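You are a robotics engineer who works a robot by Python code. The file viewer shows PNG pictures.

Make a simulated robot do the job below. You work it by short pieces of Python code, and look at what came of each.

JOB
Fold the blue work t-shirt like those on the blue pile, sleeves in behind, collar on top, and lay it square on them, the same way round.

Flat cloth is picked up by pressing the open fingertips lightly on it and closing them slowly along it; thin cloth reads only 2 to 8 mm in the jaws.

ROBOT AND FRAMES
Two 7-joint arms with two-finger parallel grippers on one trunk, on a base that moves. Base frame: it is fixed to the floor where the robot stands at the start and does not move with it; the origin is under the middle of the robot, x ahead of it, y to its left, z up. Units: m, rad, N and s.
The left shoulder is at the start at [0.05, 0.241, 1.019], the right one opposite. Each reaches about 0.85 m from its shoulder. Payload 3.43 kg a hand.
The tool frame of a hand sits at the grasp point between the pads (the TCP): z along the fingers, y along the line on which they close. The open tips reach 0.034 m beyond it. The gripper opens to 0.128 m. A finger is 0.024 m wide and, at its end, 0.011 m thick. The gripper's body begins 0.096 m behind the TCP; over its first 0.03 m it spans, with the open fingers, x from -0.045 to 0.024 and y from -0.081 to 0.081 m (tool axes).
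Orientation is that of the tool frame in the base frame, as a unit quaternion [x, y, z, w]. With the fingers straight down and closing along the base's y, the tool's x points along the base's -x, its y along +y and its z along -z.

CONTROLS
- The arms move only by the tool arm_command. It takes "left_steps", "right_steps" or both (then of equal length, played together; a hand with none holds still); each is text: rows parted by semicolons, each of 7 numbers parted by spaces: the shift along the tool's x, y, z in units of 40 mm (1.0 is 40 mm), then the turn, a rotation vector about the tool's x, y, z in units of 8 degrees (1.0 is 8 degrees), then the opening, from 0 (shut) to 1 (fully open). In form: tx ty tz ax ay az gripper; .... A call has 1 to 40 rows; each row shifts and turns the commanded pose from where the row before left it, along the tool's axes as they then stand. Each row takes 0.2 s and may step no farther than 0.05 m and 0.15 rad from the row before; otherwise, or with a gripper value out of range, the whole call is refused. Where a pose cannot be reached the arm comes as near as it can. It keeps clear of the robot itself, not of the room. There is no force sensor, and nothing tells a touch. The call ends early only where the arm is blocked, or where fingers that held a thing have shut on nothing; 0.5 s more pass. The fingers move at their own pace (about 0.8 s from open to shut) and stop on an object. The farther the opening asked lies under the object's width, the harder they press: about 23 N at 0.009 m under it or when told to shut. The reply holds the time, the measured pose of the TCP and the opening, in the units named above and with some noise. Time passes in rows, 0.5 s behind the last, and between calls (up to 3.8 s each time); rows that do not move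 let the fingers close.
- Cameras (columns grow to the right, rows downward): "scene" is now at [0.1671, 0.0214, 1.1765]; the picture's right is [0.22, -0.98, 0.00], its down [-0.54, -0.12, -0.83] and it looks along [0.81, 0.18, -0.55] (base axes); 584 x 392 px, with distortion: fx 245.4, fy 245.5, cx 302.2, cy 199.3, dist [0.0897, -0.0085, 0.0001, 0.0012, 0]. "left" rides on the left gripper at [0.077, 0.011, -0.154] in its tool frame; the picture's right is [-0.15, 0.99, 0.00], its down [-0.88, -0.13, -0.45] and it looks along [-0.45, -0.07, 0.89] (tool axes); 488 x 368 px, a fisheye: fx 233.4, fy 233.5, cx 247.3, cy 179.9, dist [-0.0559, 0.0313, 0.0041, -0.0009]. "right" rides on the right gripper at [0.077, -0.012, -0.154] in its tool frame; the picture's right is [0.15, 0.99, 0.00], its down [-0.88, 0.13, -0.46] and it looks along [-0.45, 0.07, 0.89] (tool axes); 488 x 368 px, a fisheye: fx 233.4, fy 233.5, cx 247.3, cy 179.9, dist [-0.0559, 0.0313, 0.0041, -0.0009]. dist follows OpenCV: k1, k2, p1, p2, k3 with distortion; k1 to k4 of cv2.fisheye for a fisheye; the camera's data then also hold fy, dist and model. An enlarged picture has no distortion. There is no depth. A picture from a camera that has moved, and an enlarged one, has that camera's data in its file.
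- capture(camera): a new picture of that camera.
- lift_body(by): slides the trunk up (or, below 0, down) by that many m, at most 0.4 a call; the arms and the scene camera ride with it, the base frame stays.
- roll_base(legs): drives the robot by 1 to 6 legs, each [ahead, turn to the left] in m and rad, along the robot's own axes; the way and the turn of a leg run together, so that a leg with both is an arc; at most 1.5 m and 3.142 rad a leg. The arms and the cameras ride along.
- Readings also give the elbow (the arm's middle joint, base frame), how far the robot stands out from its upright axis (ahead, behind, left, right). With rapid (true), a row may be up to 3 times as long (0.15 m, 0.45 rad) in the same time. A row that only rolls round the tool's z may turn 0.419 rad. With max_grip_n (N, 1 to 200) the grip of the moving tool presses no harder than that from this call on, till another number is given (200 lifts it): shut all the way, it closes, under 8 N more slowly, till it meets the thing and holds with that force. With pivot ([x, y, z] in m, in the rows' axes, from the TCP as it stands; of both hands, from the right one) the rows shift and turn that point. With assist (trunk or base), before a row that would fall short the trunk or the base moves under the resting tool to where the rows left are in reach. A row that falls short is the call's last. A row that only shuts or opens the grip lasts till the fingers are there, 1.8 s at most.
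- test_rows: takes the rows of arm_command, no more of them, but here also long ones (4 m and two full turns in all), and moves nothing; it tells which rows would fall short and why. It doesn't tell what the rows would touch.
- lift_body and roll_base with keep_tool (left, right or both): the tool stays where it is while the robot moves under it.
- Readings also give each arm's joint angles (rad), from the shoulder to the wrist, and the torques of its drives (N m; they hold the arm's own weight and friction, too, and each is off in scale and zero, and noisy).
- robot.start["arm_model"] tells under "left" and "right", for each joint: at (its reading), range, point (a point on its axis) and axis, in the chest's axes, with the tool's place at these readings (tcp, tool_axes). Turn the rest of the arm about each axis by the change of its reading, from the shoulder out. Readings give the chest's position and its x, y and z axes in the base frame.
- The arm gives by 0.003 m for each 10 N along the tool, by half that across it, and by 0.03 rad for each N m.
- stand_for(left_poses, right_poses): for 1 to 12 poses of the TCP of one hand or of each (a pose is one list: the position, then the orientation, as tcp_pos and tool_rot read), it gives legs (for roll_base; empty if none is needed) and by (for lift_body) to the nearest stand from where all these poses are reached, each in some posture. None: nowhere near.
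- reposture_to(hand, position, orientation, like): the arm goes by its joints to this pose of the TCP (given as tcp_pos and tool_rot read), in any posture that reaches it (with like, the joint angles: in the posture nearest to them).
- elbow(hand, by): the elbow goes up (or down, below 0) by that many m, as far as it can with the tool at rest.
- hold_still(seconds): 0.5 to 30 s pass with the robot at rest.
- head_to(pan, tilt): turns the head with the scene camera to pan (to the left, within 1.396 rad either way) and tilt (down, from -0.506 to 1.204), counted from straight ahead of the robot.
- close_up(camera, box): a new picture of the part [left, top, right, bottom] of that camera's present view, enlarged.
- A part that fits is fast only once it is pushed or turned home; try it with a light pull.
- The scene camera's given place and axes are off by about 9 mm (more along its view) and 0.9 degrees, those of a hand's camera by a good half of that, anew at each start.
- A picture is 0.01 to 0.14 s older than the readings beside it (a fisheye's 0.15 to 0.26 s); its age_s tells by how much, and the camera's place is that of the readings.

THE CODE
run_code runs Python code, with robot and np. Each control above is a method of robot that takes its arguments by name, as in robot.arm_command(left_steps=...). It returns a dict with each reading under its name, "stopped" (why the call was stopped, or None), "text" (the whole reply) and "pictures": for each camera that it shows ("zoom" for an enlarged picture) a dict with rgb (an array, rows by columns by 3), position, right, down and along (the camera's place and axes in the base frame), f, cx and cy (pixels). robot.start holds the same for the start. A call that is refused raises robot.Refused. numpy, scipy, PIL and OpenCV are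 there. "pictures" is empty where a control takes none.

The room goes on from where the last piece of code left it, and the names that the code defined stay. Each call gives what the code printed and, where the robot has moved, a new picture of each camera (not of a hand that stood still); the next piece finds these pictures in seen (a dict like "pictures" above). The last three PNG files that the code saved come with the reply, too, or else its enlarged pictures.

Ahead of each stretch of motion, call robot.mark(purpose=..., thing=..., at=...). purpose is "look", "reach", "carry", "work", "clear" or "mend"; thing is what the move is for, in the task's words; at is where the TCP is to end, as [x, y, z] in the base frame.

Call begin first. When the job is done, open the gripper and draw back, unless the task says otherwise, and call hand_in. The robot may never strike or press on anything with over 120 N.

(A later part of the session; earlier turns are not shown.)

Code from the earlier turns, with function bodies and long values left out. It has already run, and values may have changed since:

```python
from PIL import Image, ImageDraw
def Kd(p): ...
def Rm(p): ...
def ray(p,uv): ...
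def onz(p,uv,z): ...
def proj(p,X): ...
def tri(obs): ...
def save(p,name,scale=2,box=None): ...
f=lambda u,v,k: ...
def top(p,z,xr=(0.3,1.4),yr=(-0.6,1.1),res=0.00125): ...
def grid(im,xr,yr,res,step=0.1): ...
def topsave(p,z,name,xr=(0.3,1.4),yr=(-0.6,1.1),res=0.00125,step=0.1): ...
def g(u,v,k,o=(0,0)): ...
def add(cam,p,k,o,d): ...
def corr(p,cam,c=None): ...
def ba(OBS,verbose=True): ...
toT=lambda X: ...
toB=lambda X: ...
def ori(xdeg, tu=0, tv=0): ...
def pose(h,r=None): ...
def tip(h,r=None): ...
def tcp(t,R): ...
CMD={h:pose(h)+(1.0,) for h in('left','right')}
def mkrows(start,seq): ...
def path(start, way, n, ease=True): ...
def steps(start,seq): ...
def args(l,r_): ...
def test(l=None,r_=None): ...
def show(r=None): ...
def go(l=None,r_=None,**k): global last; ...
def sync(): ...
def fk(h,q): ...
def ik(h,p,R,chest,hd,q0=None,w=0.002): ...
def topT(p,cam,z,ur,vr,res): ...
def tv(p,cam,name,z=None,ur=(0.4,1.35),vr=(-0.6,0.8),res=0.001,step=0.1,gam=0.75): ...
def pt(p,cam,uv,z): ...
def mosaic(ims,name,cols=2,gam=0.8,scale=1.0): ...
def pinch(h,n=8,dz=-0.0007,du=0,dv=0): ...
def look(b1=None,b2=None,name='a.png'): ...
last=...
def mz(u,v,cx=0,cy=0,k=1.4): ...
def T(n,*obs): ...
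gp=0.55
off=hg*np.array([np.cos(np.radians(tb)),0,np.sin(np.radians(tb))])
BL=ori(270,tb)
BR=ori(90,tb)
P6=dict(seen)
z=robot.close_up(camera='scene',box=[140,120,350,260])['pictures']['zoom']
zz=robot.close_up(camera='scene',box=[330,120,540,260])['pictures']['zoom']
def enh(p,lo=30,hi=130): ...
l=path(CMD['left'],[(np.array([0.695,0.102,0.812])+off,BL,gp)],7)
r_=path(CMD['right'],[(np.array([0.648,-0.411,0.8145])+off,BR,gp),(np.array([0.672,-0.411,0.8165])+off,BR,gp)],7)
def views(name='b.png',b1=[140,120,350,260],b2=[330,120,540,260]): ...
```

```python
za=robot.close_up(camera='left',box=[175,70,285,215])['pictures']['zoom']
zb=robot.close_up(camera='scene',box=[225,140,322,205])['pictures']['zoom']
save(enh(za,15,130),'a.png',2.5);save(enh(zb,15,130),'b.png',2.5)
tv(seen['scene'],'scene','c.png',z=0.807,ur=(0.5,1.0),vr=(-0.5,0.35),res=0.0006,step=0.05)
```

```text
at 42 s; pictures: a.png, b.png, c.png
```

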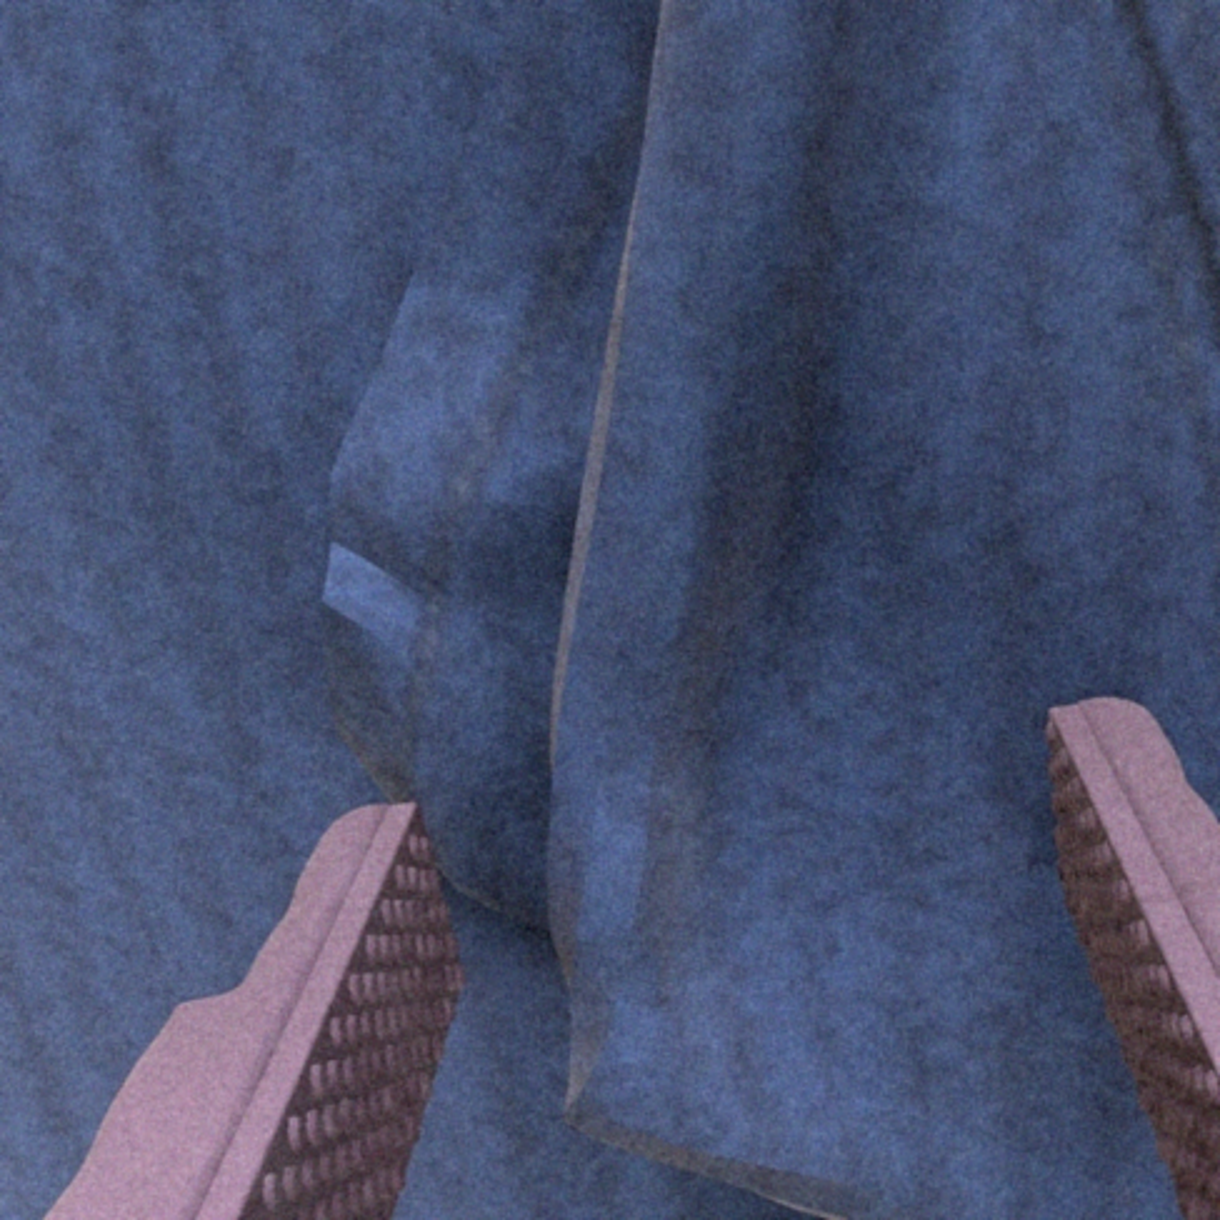

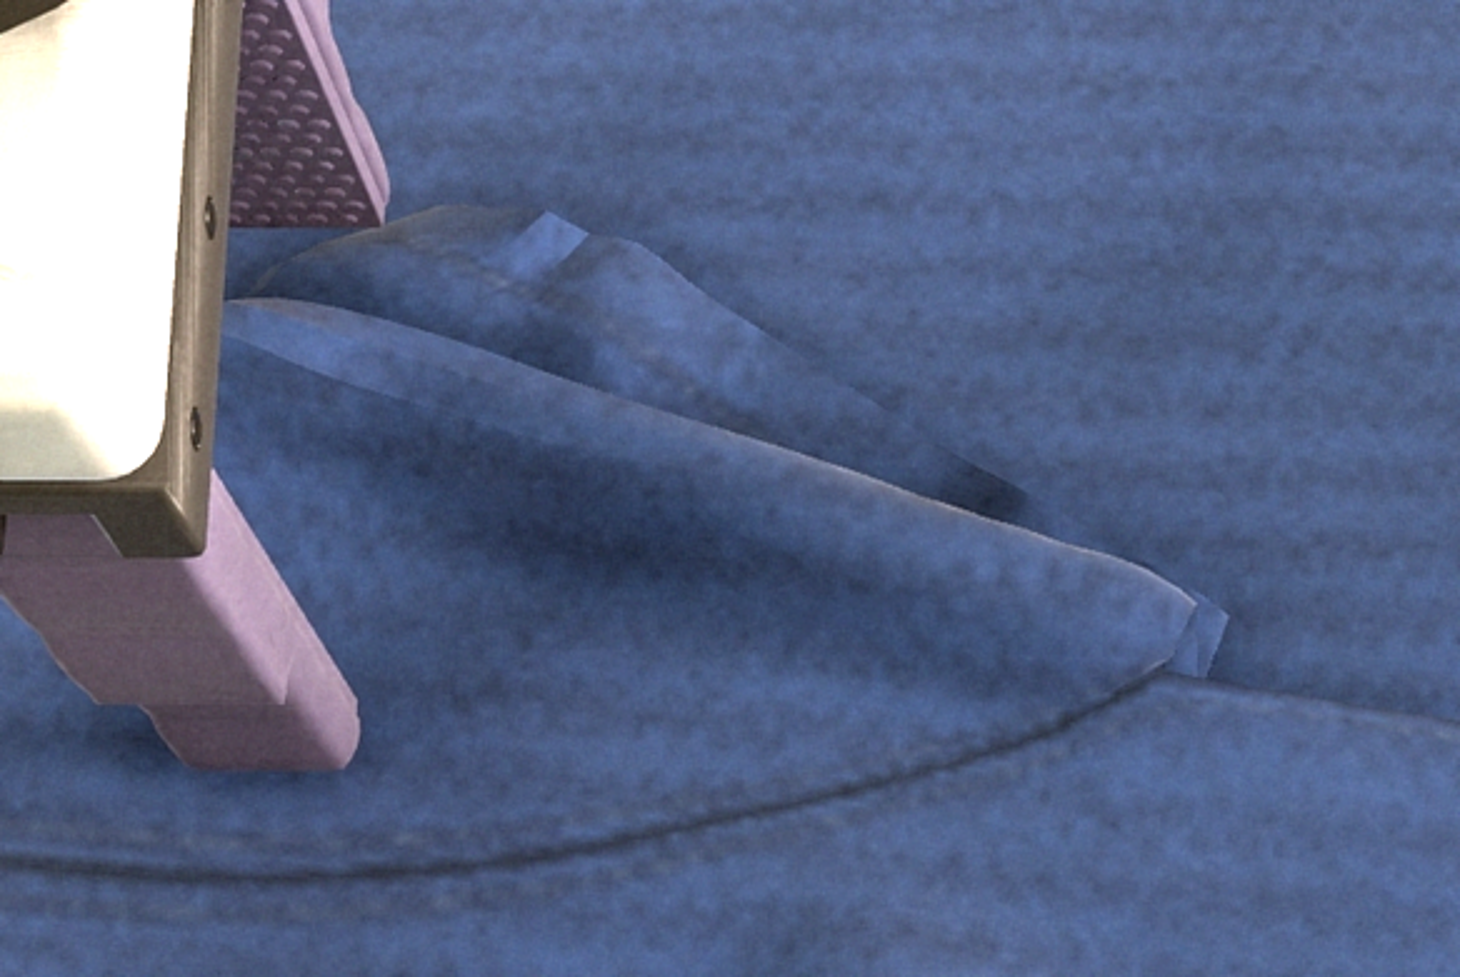

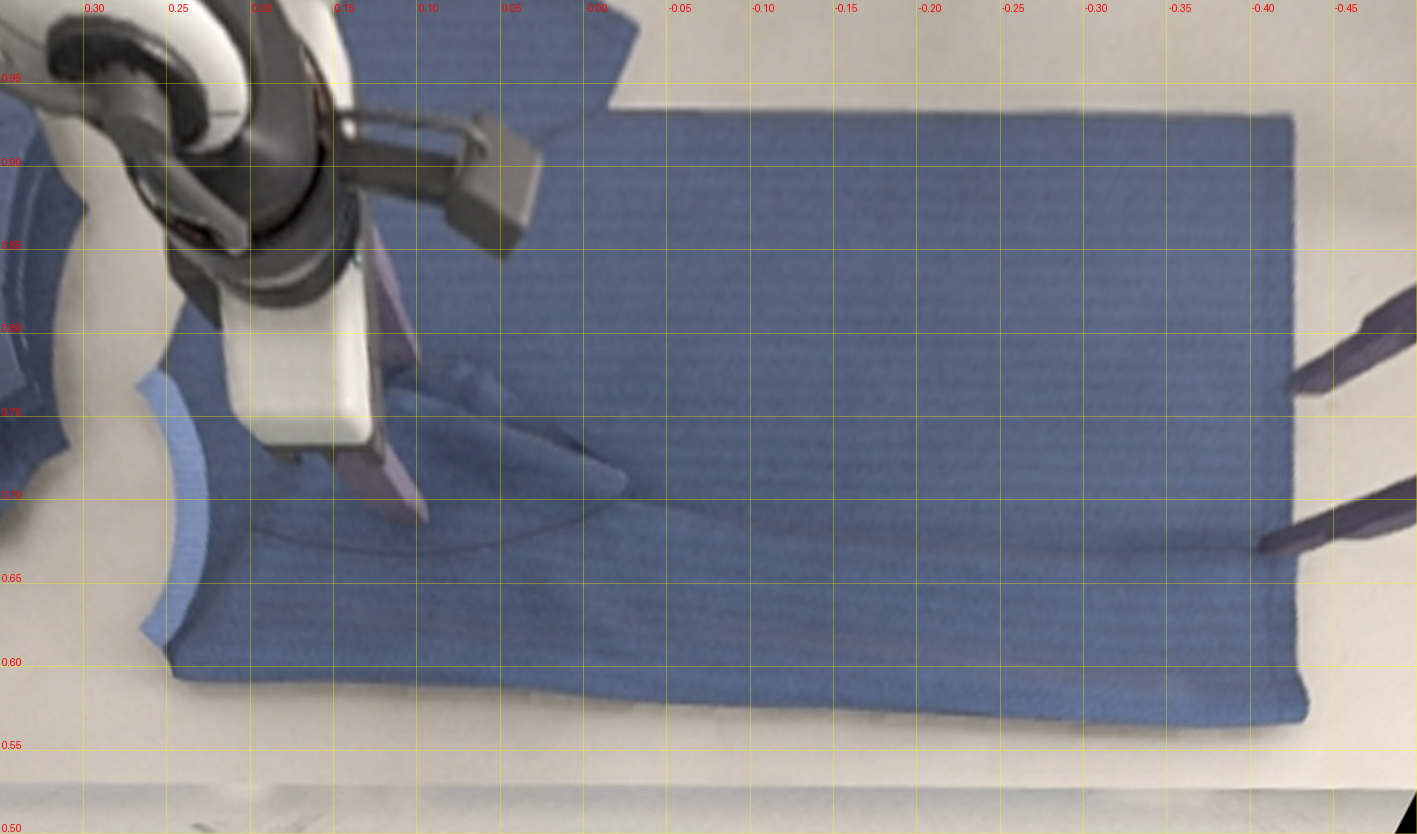

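```python
ca,cb=corr(za,'left'),corr(zb,'scene')
k=2.5
T('patch1',(ca,g(323,600,k)),(cb,g(548,212,k)))
T('patch2',(ca,g(332,545,k)),(cb,g(588,235,k)))
T('bump',(ca,g(332,485,k)),(cb,g(635,243,k)))
T('tip',(ca,g(335,720,k)),(cb,g(450,205,k)))
T('topedge',(ca,g(450,880,k)),(cb,g(290,270,k)))
T('nose',(ca,g(555,750,k)),(cb,g(400,325,k)))
for uv in[(335,720),(450,880),(550,935),(410,280),(555,750),(580,550),(567,1115)]:
    print(uv,pt(za,'left',g(*uv,k),0.810)[0],pt(za,'left',g(*uv,k),0.822)[0])
# finger pad corners for a check of the camera fit
p,R=pose('left');hgap=last['left_finger_gap']/2
for sy in(-1,1):
    X=toB(p+R.apply([0.012,sy*hgap,0.034]));print(sy,(proj(ca,X)[0]+.5)*k)
print('seen at',(415,803),(1050,708))
```

```text
patch1 [0.7748 0.0702 0.8176] [0.0002 0.0002]
patch2 [0.7744 0.065  0.8126] [0.0003 0.0003]
bump [0.7715 0.0576 0.8145] [0.0004 0.0004]
tip [0.7795 0.0861 0.8134] [0.0004 0.0004]
topedge [0.7725 0.1112 0.8071] [0.0008 0.0008]
nose [0.7472 0.0878 0.8264] [0.0004 0.0004]
(335, 720) [0.7817 0.0877 0.81  ] [0.7751 0.0835 0.822 ]
(450, 880) [0.7717 0.1106 0.81  ] [0.7658 0.105  0.822 ]
(550, 935) [0.7597 0.1192 0.81  ] [0.7545 0.1131 0.822 ]
(410, 280) [0.7585 0.038  0.81  ] [0.7534 0.0369 0.822 ]
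(555, 750) [0.7536 0.0937 0.81  ] [0.7487 0.0891 0.822 ]
(580, 550) [0.7453 0.0693 0.81  ] [0.741  0.0663 0.822 ]
(567, 1115) [0.7633 0.1473 0.81  ] [0.7578 0.1393 0.822 ]
-1 [420.0353 782.8068]
1 [1039.7699  693.6512]
seen at (415, 803) (1050, 708)
at 42 s; pictures: none, as the robot has not moved
```

```python
RG=ori(360,0,-4)
l=path(CMD['left'],[([0.742,0.100,0.853],ori(300,6),0.45),([0.762,0.096,0.853],ori(340,2,-2),0.33),([0.770,0.094,0.832],RG,0.30)],13)
t=test(l,None)
if 'every row' in t['text']:
    robot.mark(purpose='mend',thing='near sleeve of the blue work t-shirt',at=list(toB(l[-1][0])))
    go(l,None)
    za=robot.close_up(camera='left',box=[180,80,320,220])['pictures']['zoom']
    zb=robot.close_up(camera='scene',box=[205,125,322,205])['pictures']['zoom']
    mosaic([enh(za,15,150),enh(zb,15,150)],'a.png',scale=1.5,gam=1)
```

```text
left 13 [0.012 0.14 ]
every row is in reach
t 45.5 stopped None
left tip [0.7698 0.0944 0.8317] err [-0.2169  0.4449 -0.3172] rot 0.002 gap 0.0386 
   q [1.836, 0.443, -2.133, 1.614, -1.286, 1.066, 1.037] tau [13.74, 0.51, 4.14, -0.57, 0.04, -0.04, -0.09] elb [0.6177 0.3417 1.225 ]
right tip [ 0.7064 -0.4112  0.8244] err [ 0.0422 -0.257   0.6245] rot 0.003 gap 0.0714 
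   q [1.848, 1.398, -2.117, 2.014, -1.777, 1.136, -0.922] tau [6.94, -3.33, 3.81, 0.18, 0.0, -0.28, 0.12] elb [ 0.4019 -0.5589  1.169 ]
base [ 0.2872 -0.0181] -0.007 chest [ 0.2853 -0.0151  1.1598] out [0.58, 0.28, 0.43, 0.61]
at 46 s; pictures: scene, left, a.png
```

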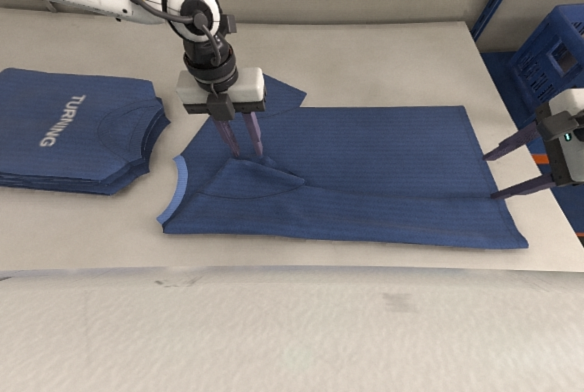

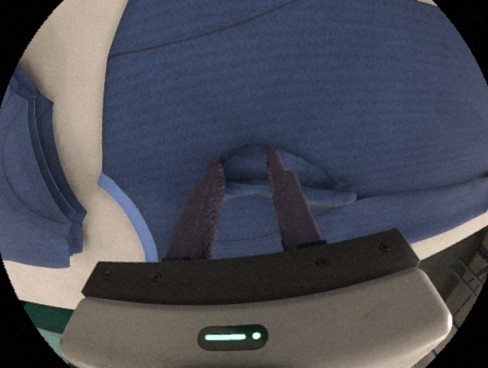

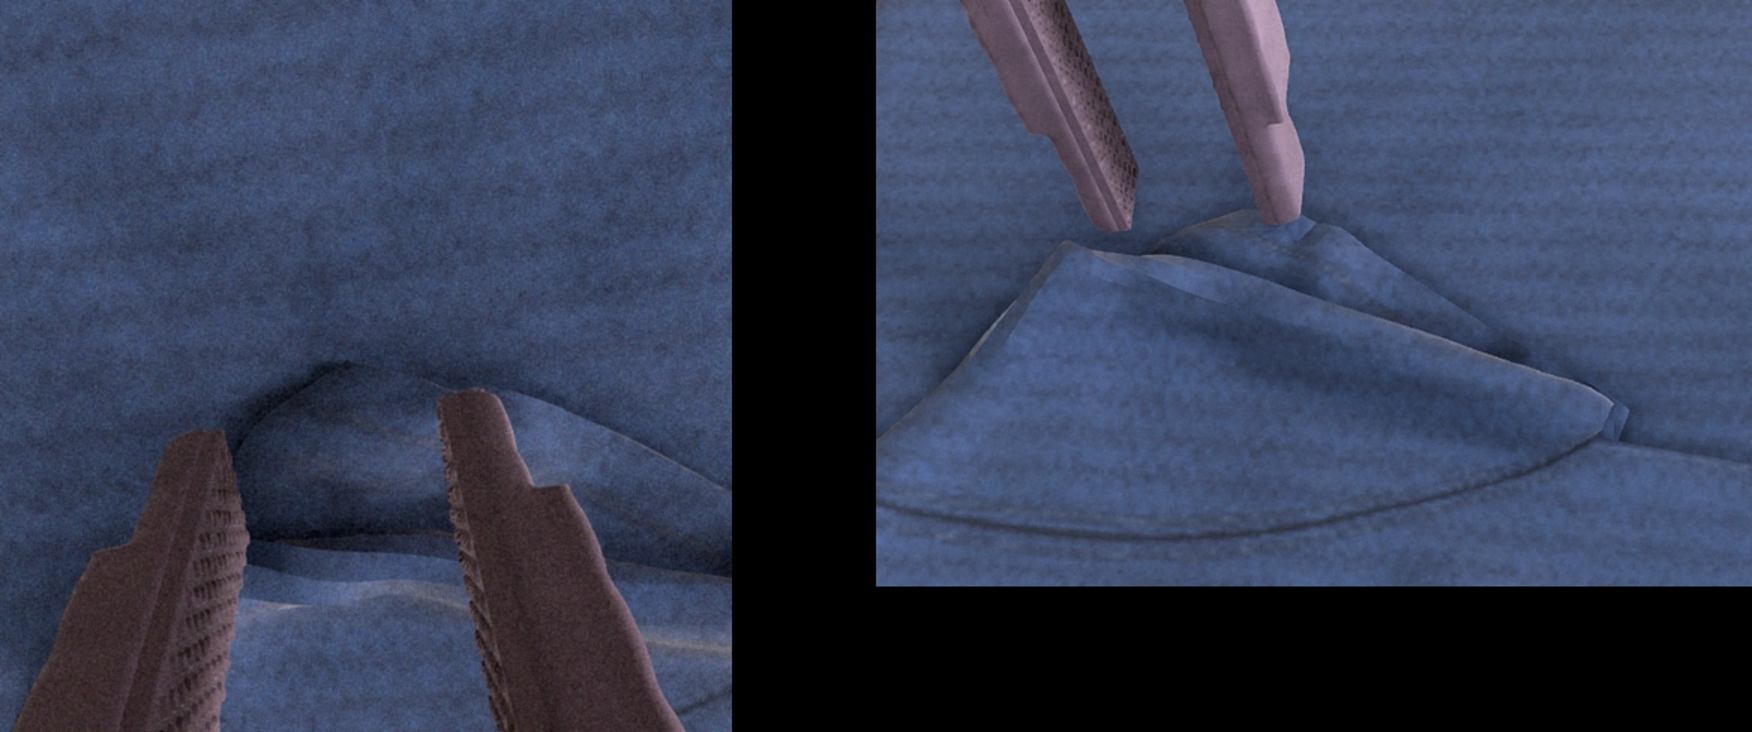

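```python
def feet(tp,R,gap):
    out=[]
    for sy in(-1,1):
        out.append(np.array([np.array(tp)+R.apply([x,sy*y,0]) for x,y in[(-.012,gap/2),(.012,gap/2),(.012,gap/2+.011),(-.012,gap/2+.011),(-.012,gap/2)]]))
    return out
def over(p,cam,polys,k=1.5,lo=15,hi=150):
    im=Image.fromarray(enh(p,lo,hi));im=im.resize((int(im.width*k),int(im.height*k)),Image.BICUBIC);d=ImageDraw.Draw(im)
    q=corr(p,cam)
    for P in polys:
        uv=(proj(q,toB(P))+.5)*k;d.line([tuple(x) for x in uv],fill=(255,255,0),width=1)
    return np.asarray(im)
F=feet([0.770,0.094,0.8065],RG,0.0386)
mosaic([over(za,'left',F),over(zb,'scene',F)],'a.png',gam=1)
```

```text
at 46 s; pictures: a.png
```

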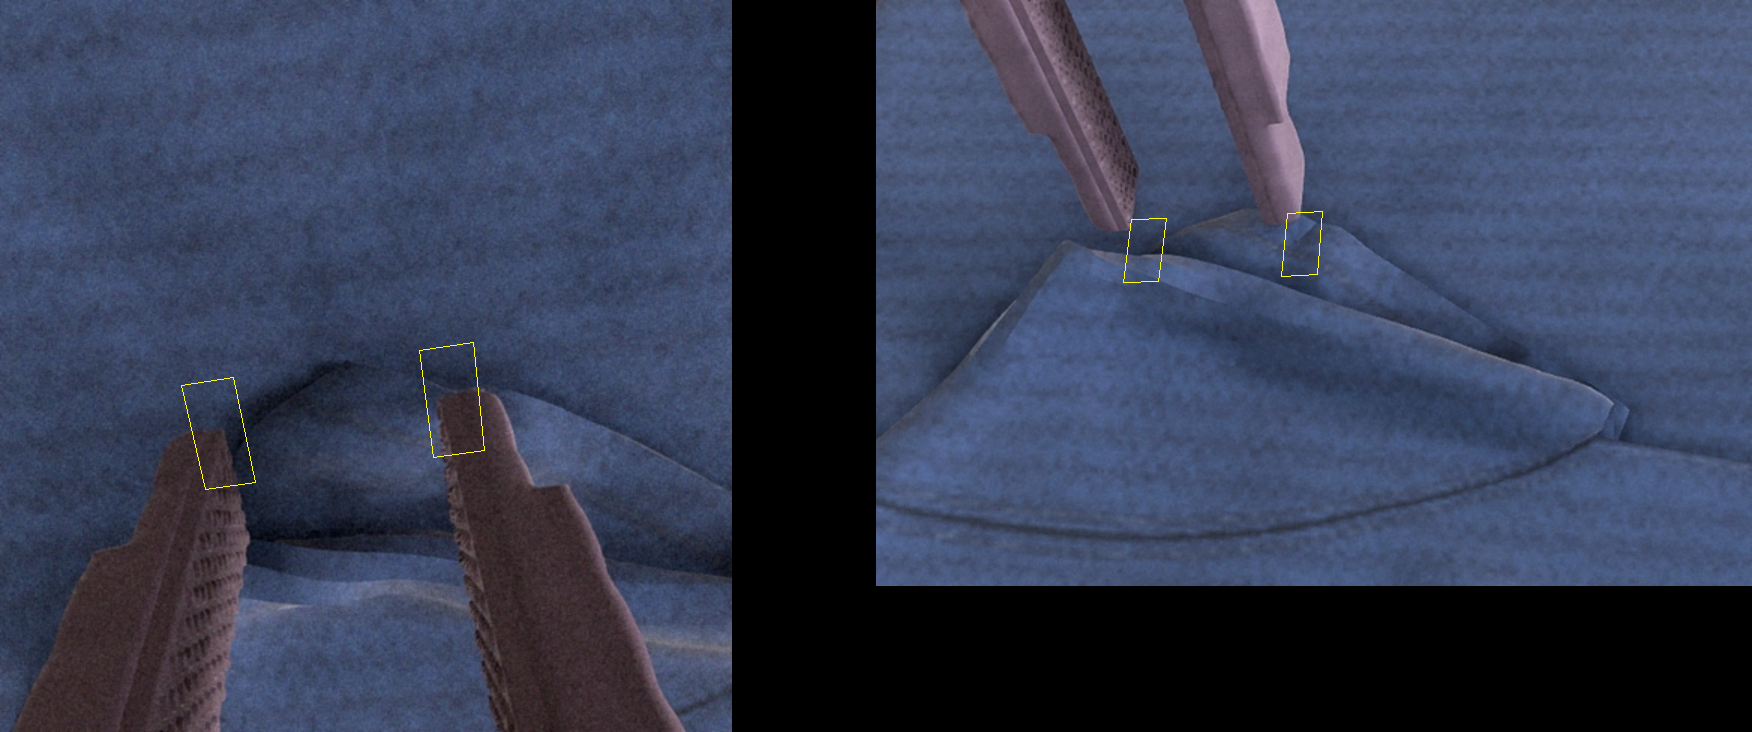

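```python
l=path(CMD['left'],[([0.770,0.0925,0.815],RG,0.30),([0.767,0.092,0.8068],RG,0.30)],4)
robot.mark(purpose='mend',thing='near sleeve of the blue work t-shirt',at=list(toB(l[-1][0])))
p,R,_=l[-1]
l+=[(p,R,x) for x in(0.25,0.2,0.15,0.1,0.0,0.0)]
l+=path(l[-1],[([0.765,0.092,0.85],ori(360,0,0),0)],4)
go(l,None)
za=robot.close_up(camera='left',box=[150,60,350,230])['pictures']['zoom']
zb=robot.close_up(camera='scene',box=[150,110,350,250])['pictures']['zoom']
mosaic([enh(za,15,150),enh(zb,15,150)],'a.png',scale=1.5,gam=1)
```

```text
t 55.1 stopped None
left tip [0.7644 0.0923 0.85  ] err [-0.4752  0.3804  0.    ] rot 0.006 gap 0.0046 
   q [1.876, 0.398, -2.121, 1.616, -1.274, 1.147, 1.08] tau [13.78, -0.2, 4.35, -1.47, 0.08, 0.03, -0.06] elb [0.6198 0.3284 1.238 ]
right tip [ 0.7065 -0.4111  0.8243] err [ 0.1674 -0.1913  0.5245] rot 0.003 gap 0.0714 
   q [1.848, 1.398, -2.117, 2.014, -1.777, 1.136, -0.922] tau [6.65, -3.69, 3.82, 0.32, 0.0, -0.27, 0.1] elb [ 0.4019 -0.5589  1.169 ]
base [ 0.2872 -0.0181] -0.007 chest [ 0.2855 -0.015   1.1598] out [0.58, 0.28, 0.42, 0.61]
at 55 s; pictures: scene, left, a.png
```

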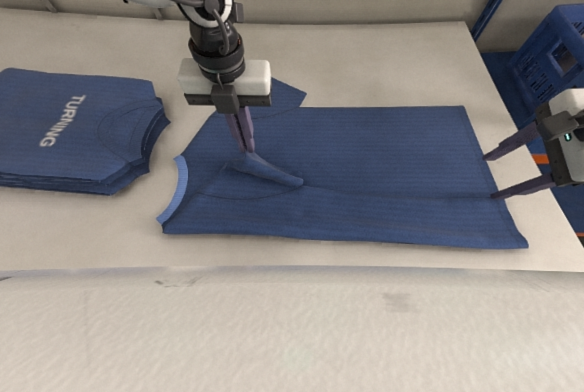

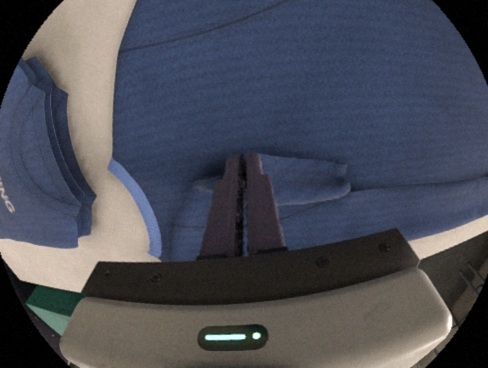

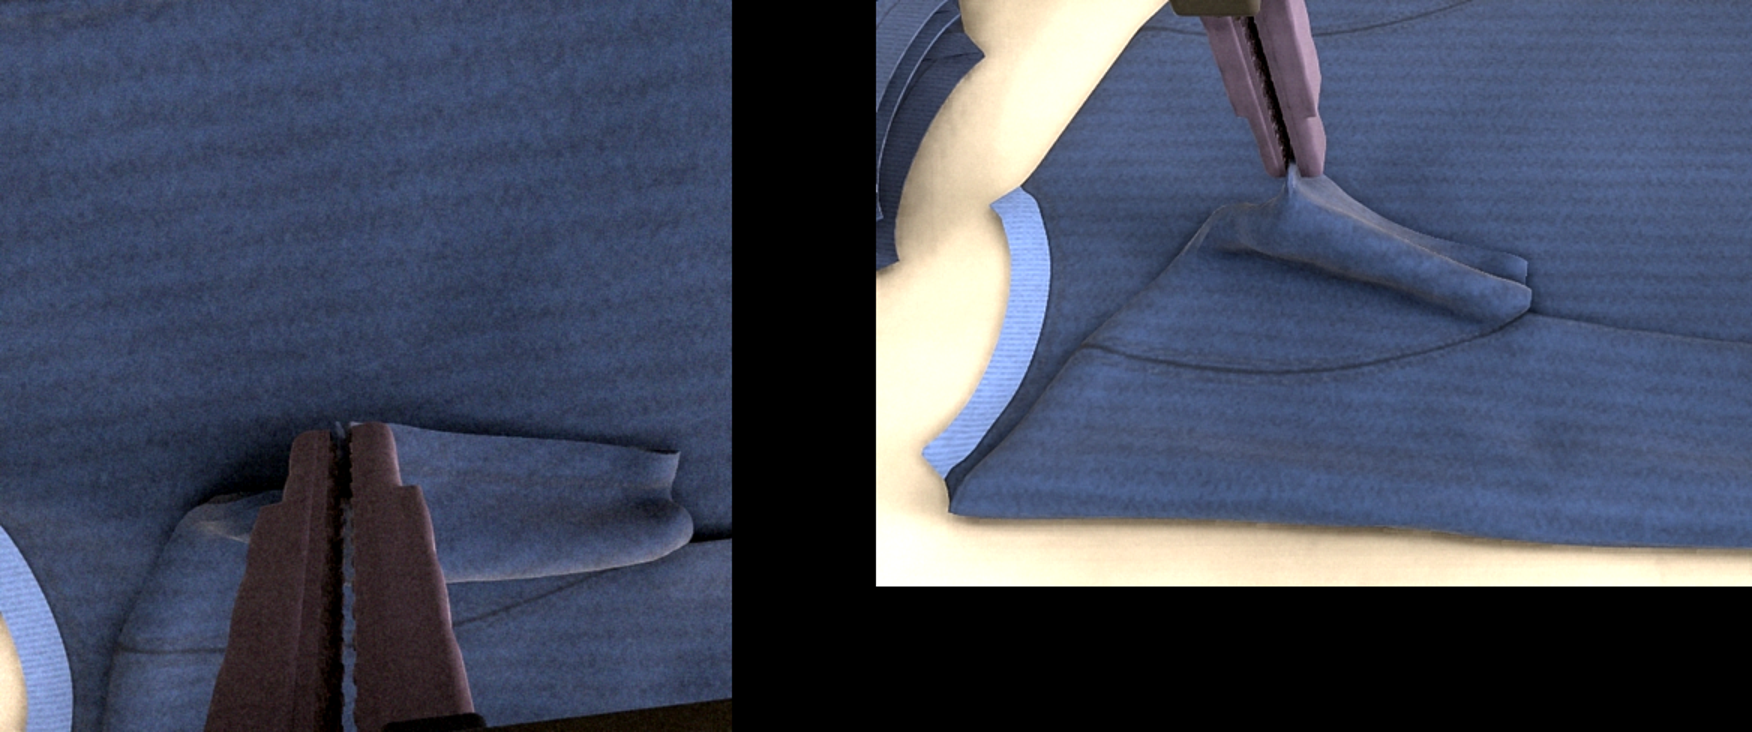

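```python
l=path(CMD['left'],[([0.735,0.094,0.965],ori(360,0),0),([0.65,0.097,1.025],ori(360,-5),0),([0.548,0.099,1.012],ori(360,-12),0)],13)
t=test(l,None)
if 'every row' in t['text']:
    robot.mark(purpose='mend',thing='raise the near sleeve of the blue work t-shirt to lay it anew',at=list(toB(l[-1][0])))
    go(l,None)
    Z=views()
```

```text
left 13 [0.031 0.034]
every row is in reach
t 58.4 stopped None
left tip [0.5477 0.0994 1.0117] err [-0.2546  0.4034 -0.357 ] rot 0.002 gap 0.0046 
   q [2.288, 0.62, -1.892, 2.18, -0.812, 1.401, 1.374] tau [8.16, 0.08, 3.34, -3.07, 0.31, 0.16, -0.1] elb [0.5402 0.3889 1.327 ]
right tip [ 0.7065 -0.4112  0.8243] err [ 0.1377 -0.2868  0.5245] rot 0.003 gap 0.0714 
   q [1.852, 1.4, -2.115, 2.016, -1.775, 1.14, -0.923] tau [6.48, -4.33, 3.57, 0.62, -0.04, -0.24, 0.13] elb [ 0.4016 -0.5599  1.168 ]
base [ 0.2872 -0.0181] -0.007 chest [ 0.2855 -0.015   1.1585] out [0.47, 0.28, 0.47, 0.61]
at 59 s; pictures: scene, left, b.png
```

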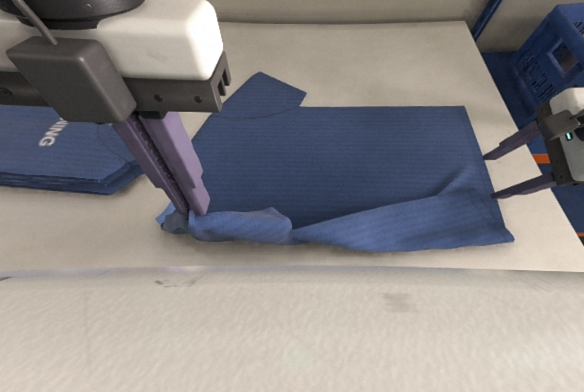

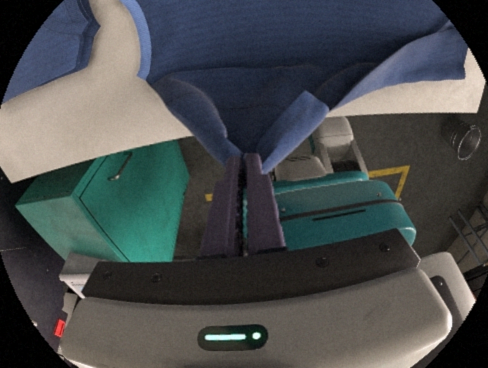

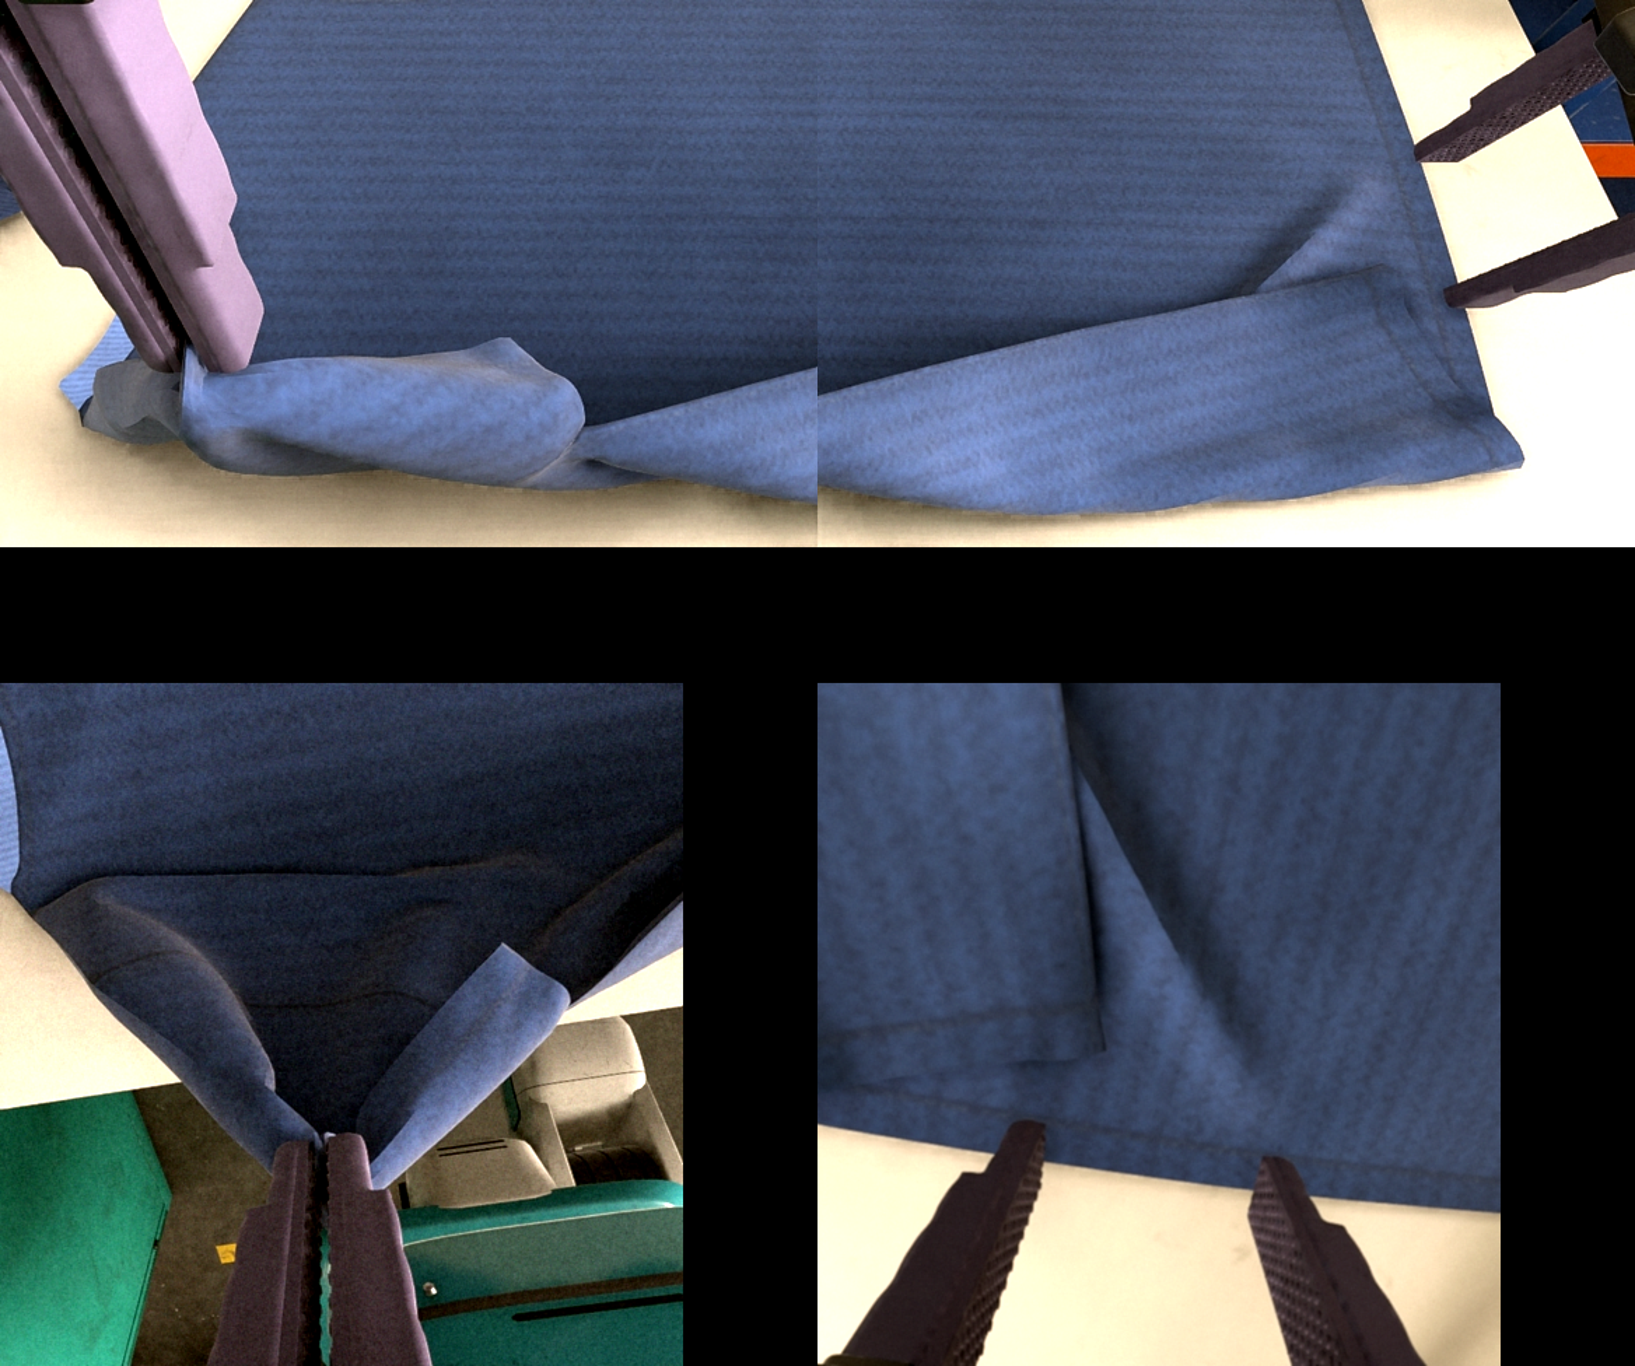

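```python
l=path(CMD['left'],[([0.645,0.097,0.99],ori(360,-15),0),([0.726,0.094,0.915],ori(360,-20),0),([0.760,0.092,0.835],ori(360,-22),0)],13)
t=test(l,None)
if 'every row' in t['text']:
    robot.mark(purpose='mend',thing='lay the near sleeve of the blue work t-shirt anew',at=list(toB(l[-1][0])))
    go(l,None)
    Z=views()
    tv(robot.capture(camera='scene')['pictures']['scene'],'scene','c.png',z=0.807,ur=(0.5,1.0),vr=(-0.5,0.35),res=0.0006,step=0.05)
```

```text
left 13 [0.028 0.021]
every row is in reach
t 62.0 stopped None
left tip [0.7593 0.0922 0.8343] err [-0.8384  0.177  -0.6243] rot 0.004 gap 0.0036 
   q [1.684, 0.222, -2.077, 1.073, -0.965, 1.497, 0.71] tau [15.51, 0.77, 3.65, -1.22, 0.31, 0.23, -0.02] elb [0.643  0.2751 1.184 ]
right tip [ 0.7064 -0.4112  0.8243] err [ 0.0422 -0.257   0.5245] rot 0.003 gap 0.0714 
   q [1.85, 1.4, -2.115, 2.014, -1.775, 1.14, -0.923] tau [7.7, -2.98, 3.79, 0.68, 0.0, -0.21, 0.08] elb [ 0.4016 -0.5599  1.168 ]
base [ 0.2872 -0.0181] -0.007 chest [ 0.2853 -0.0151  1.1588] out [0.64, 0.28, 0.37, 0.61]
at 62 s; pictures: scene, left, b.png, c.png
```

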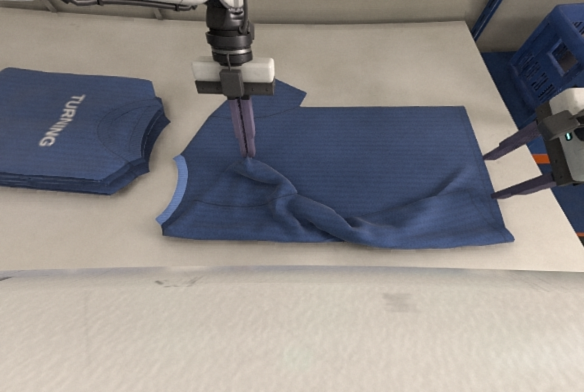

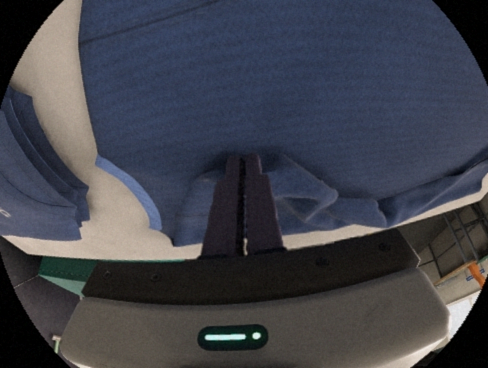

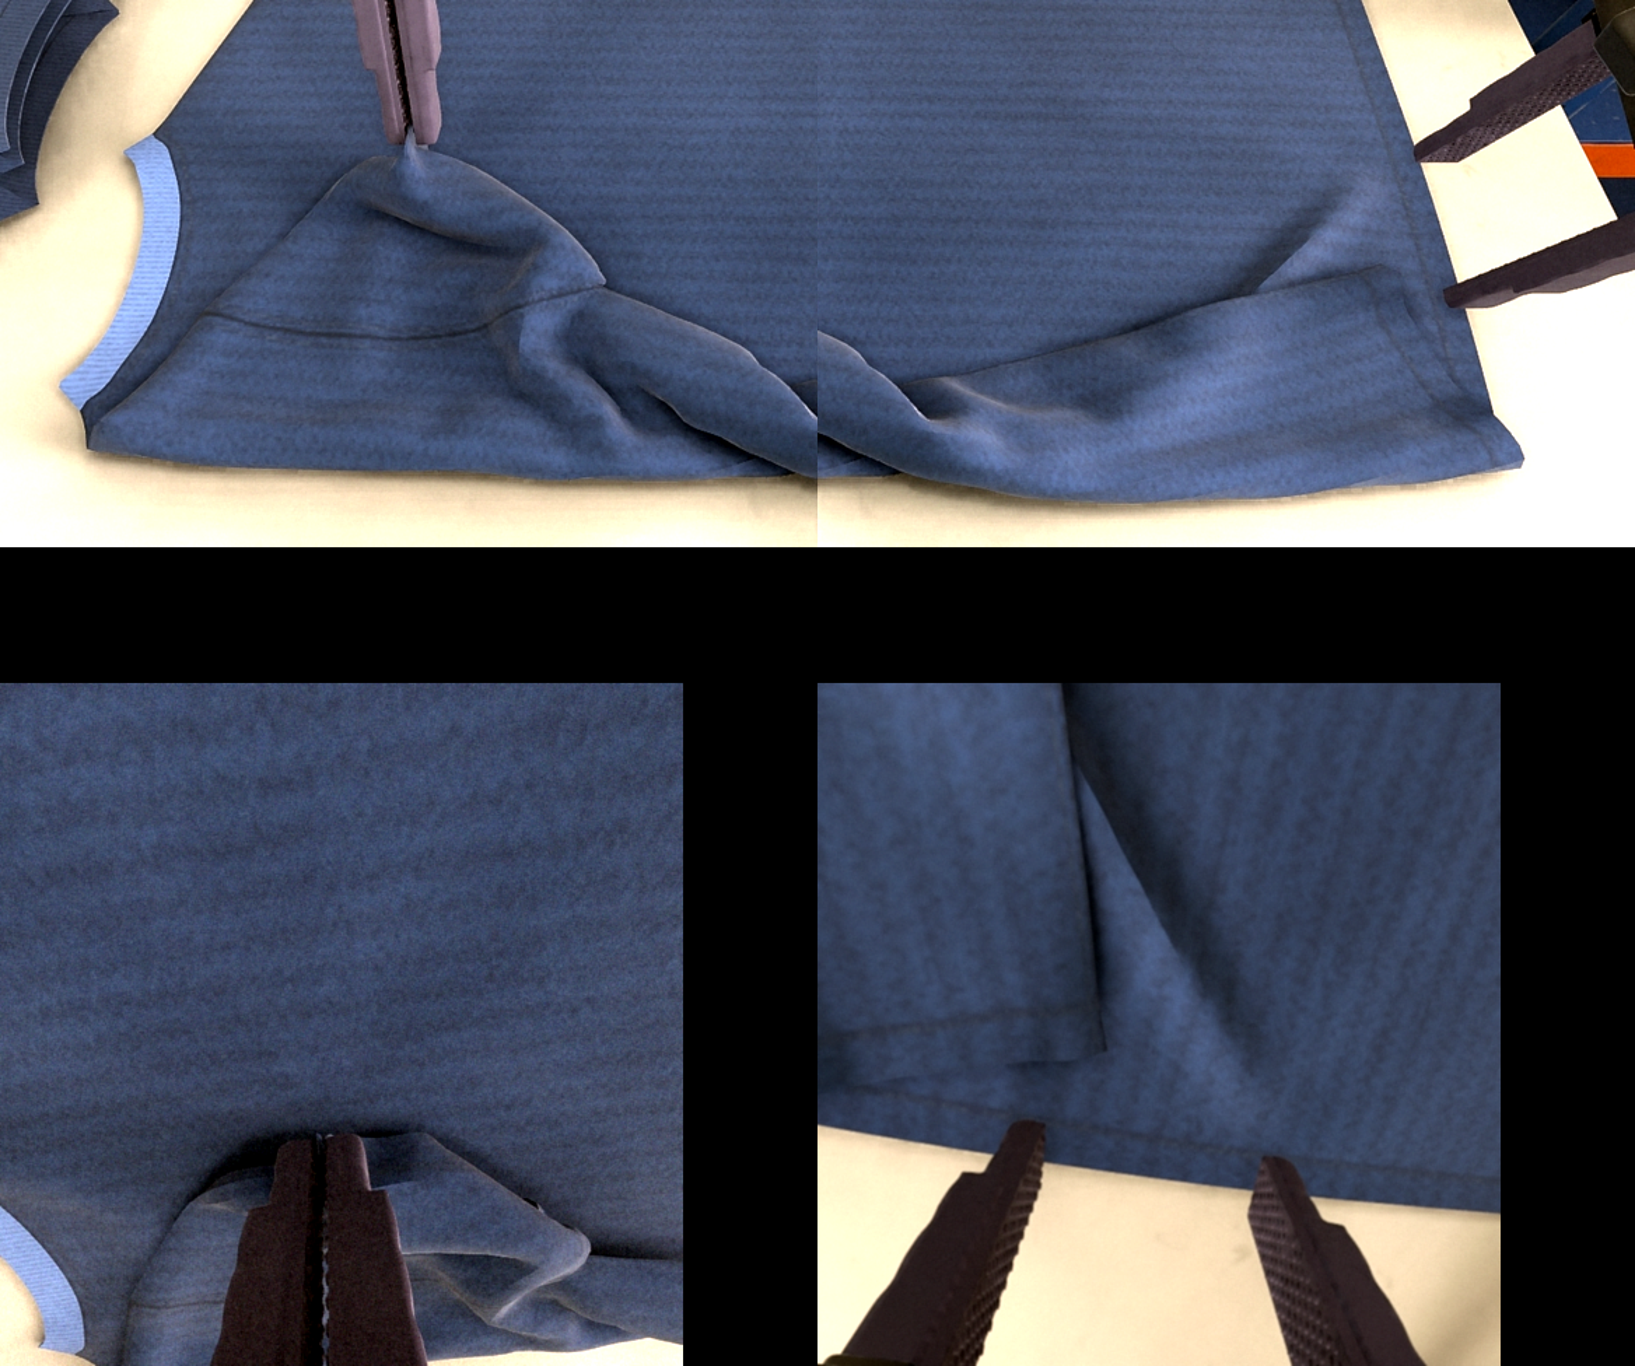

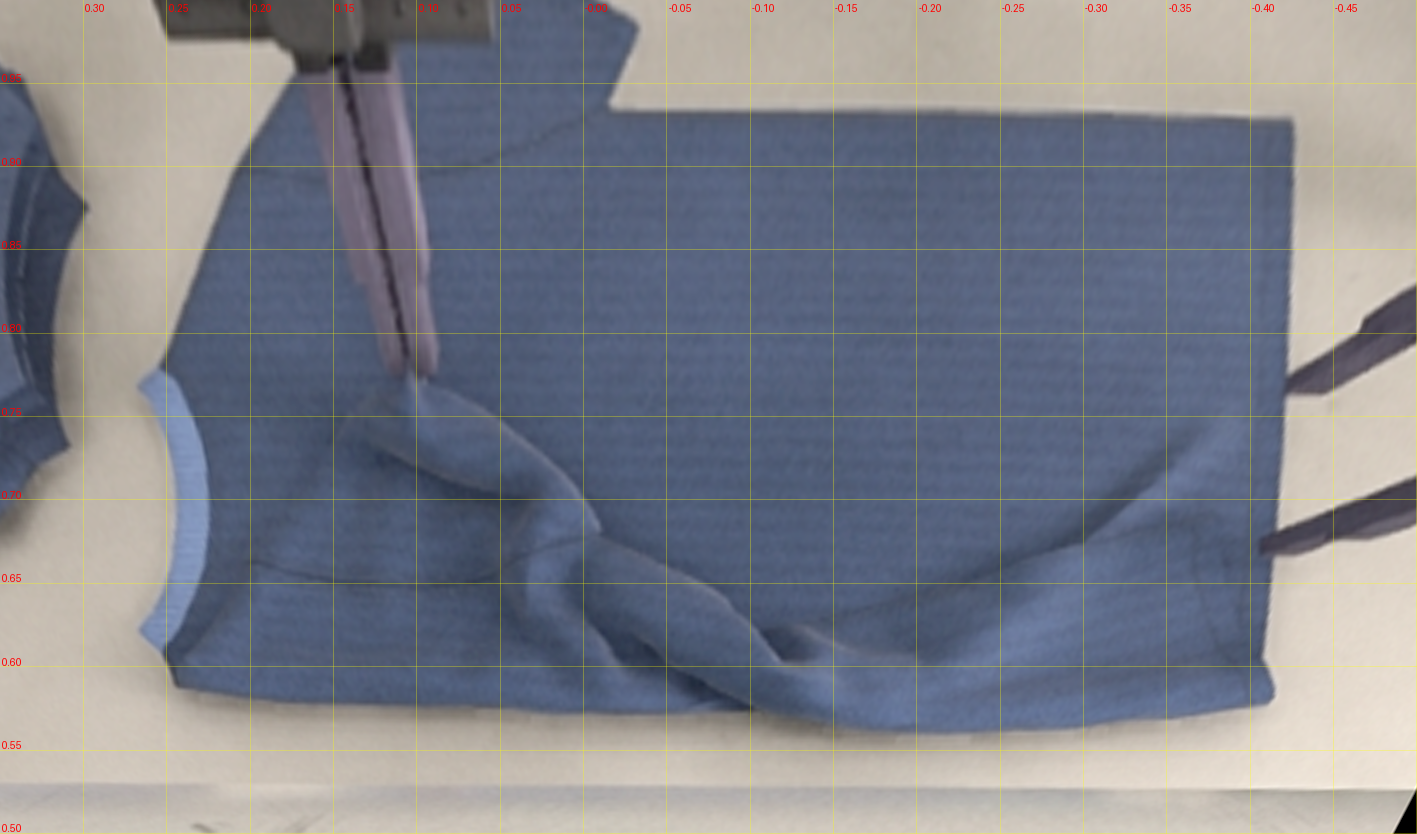

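```python
RH=ori(0,0,5)
r_=path(CMD['right'],[([0.695,-0.398,0.85],ori(60,6),0.45),([0.672,-0.378,0.85],ori(20,1,3),0.3),([0.666,-0.372,0.832],RH,0.28)],13)
t=test(None,r_)
if 'every row' in t['text']:
    robot.mark(purpose='mend',thing='near hem corner of the blue work t-shirt',at=list(toB(r_[-1][0])))
    go(None,r_)
    za=robot.close_up(camera='right',box=[180,80,320,220])['pictures']['zoom']
    zb=robot.close_up(camera='scene',box=[420,160,540,250])['pictures']['zoom']
    F=feet([0.666,-0.372,0.806],RH,0.036)
    mosaic([over(za,'right',F),over(zb,'scene',F)],'a.png',gam=1)
```

```text
right 13 [0.009 0.14 ]
every row is in reach
t 65.1 stopped None
left tip [0.7593 0.0923 0.8348] err [-0.7131  0.2427 -0.2243] rot 0.003 gap 0.0036 
   q [1.686, 0.222, -2.077, 1.073, -0.965, 1.497, 0.71] tau [15.24, 0.66, 3.94, -1.72, 0.28, 0.3, -0.04] elb [0.643  0.2751 1.184 ]
right tip [ 0.6656 -0.3721  0.8332] err [-0.4529 -0.0781  1.2294] rot 0.002 gap 0.0365 
   q [1.894, 1.328, -2.128, 1.997, -1.529, 1.265, 0.623] tau [6.73, -3.35, 3.6, 0.18, 0.16, -0.13, 0.14] elb [ 0.4211 -0.5544  1.178 ]
base [ 0.2872 -0.0181] -0.007 chest [ 0.2854 -0.015   1.1587] out [0.64, 0.28, 0.37, 0.6]
at 65 s; pictures: scene, right, a.png
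```

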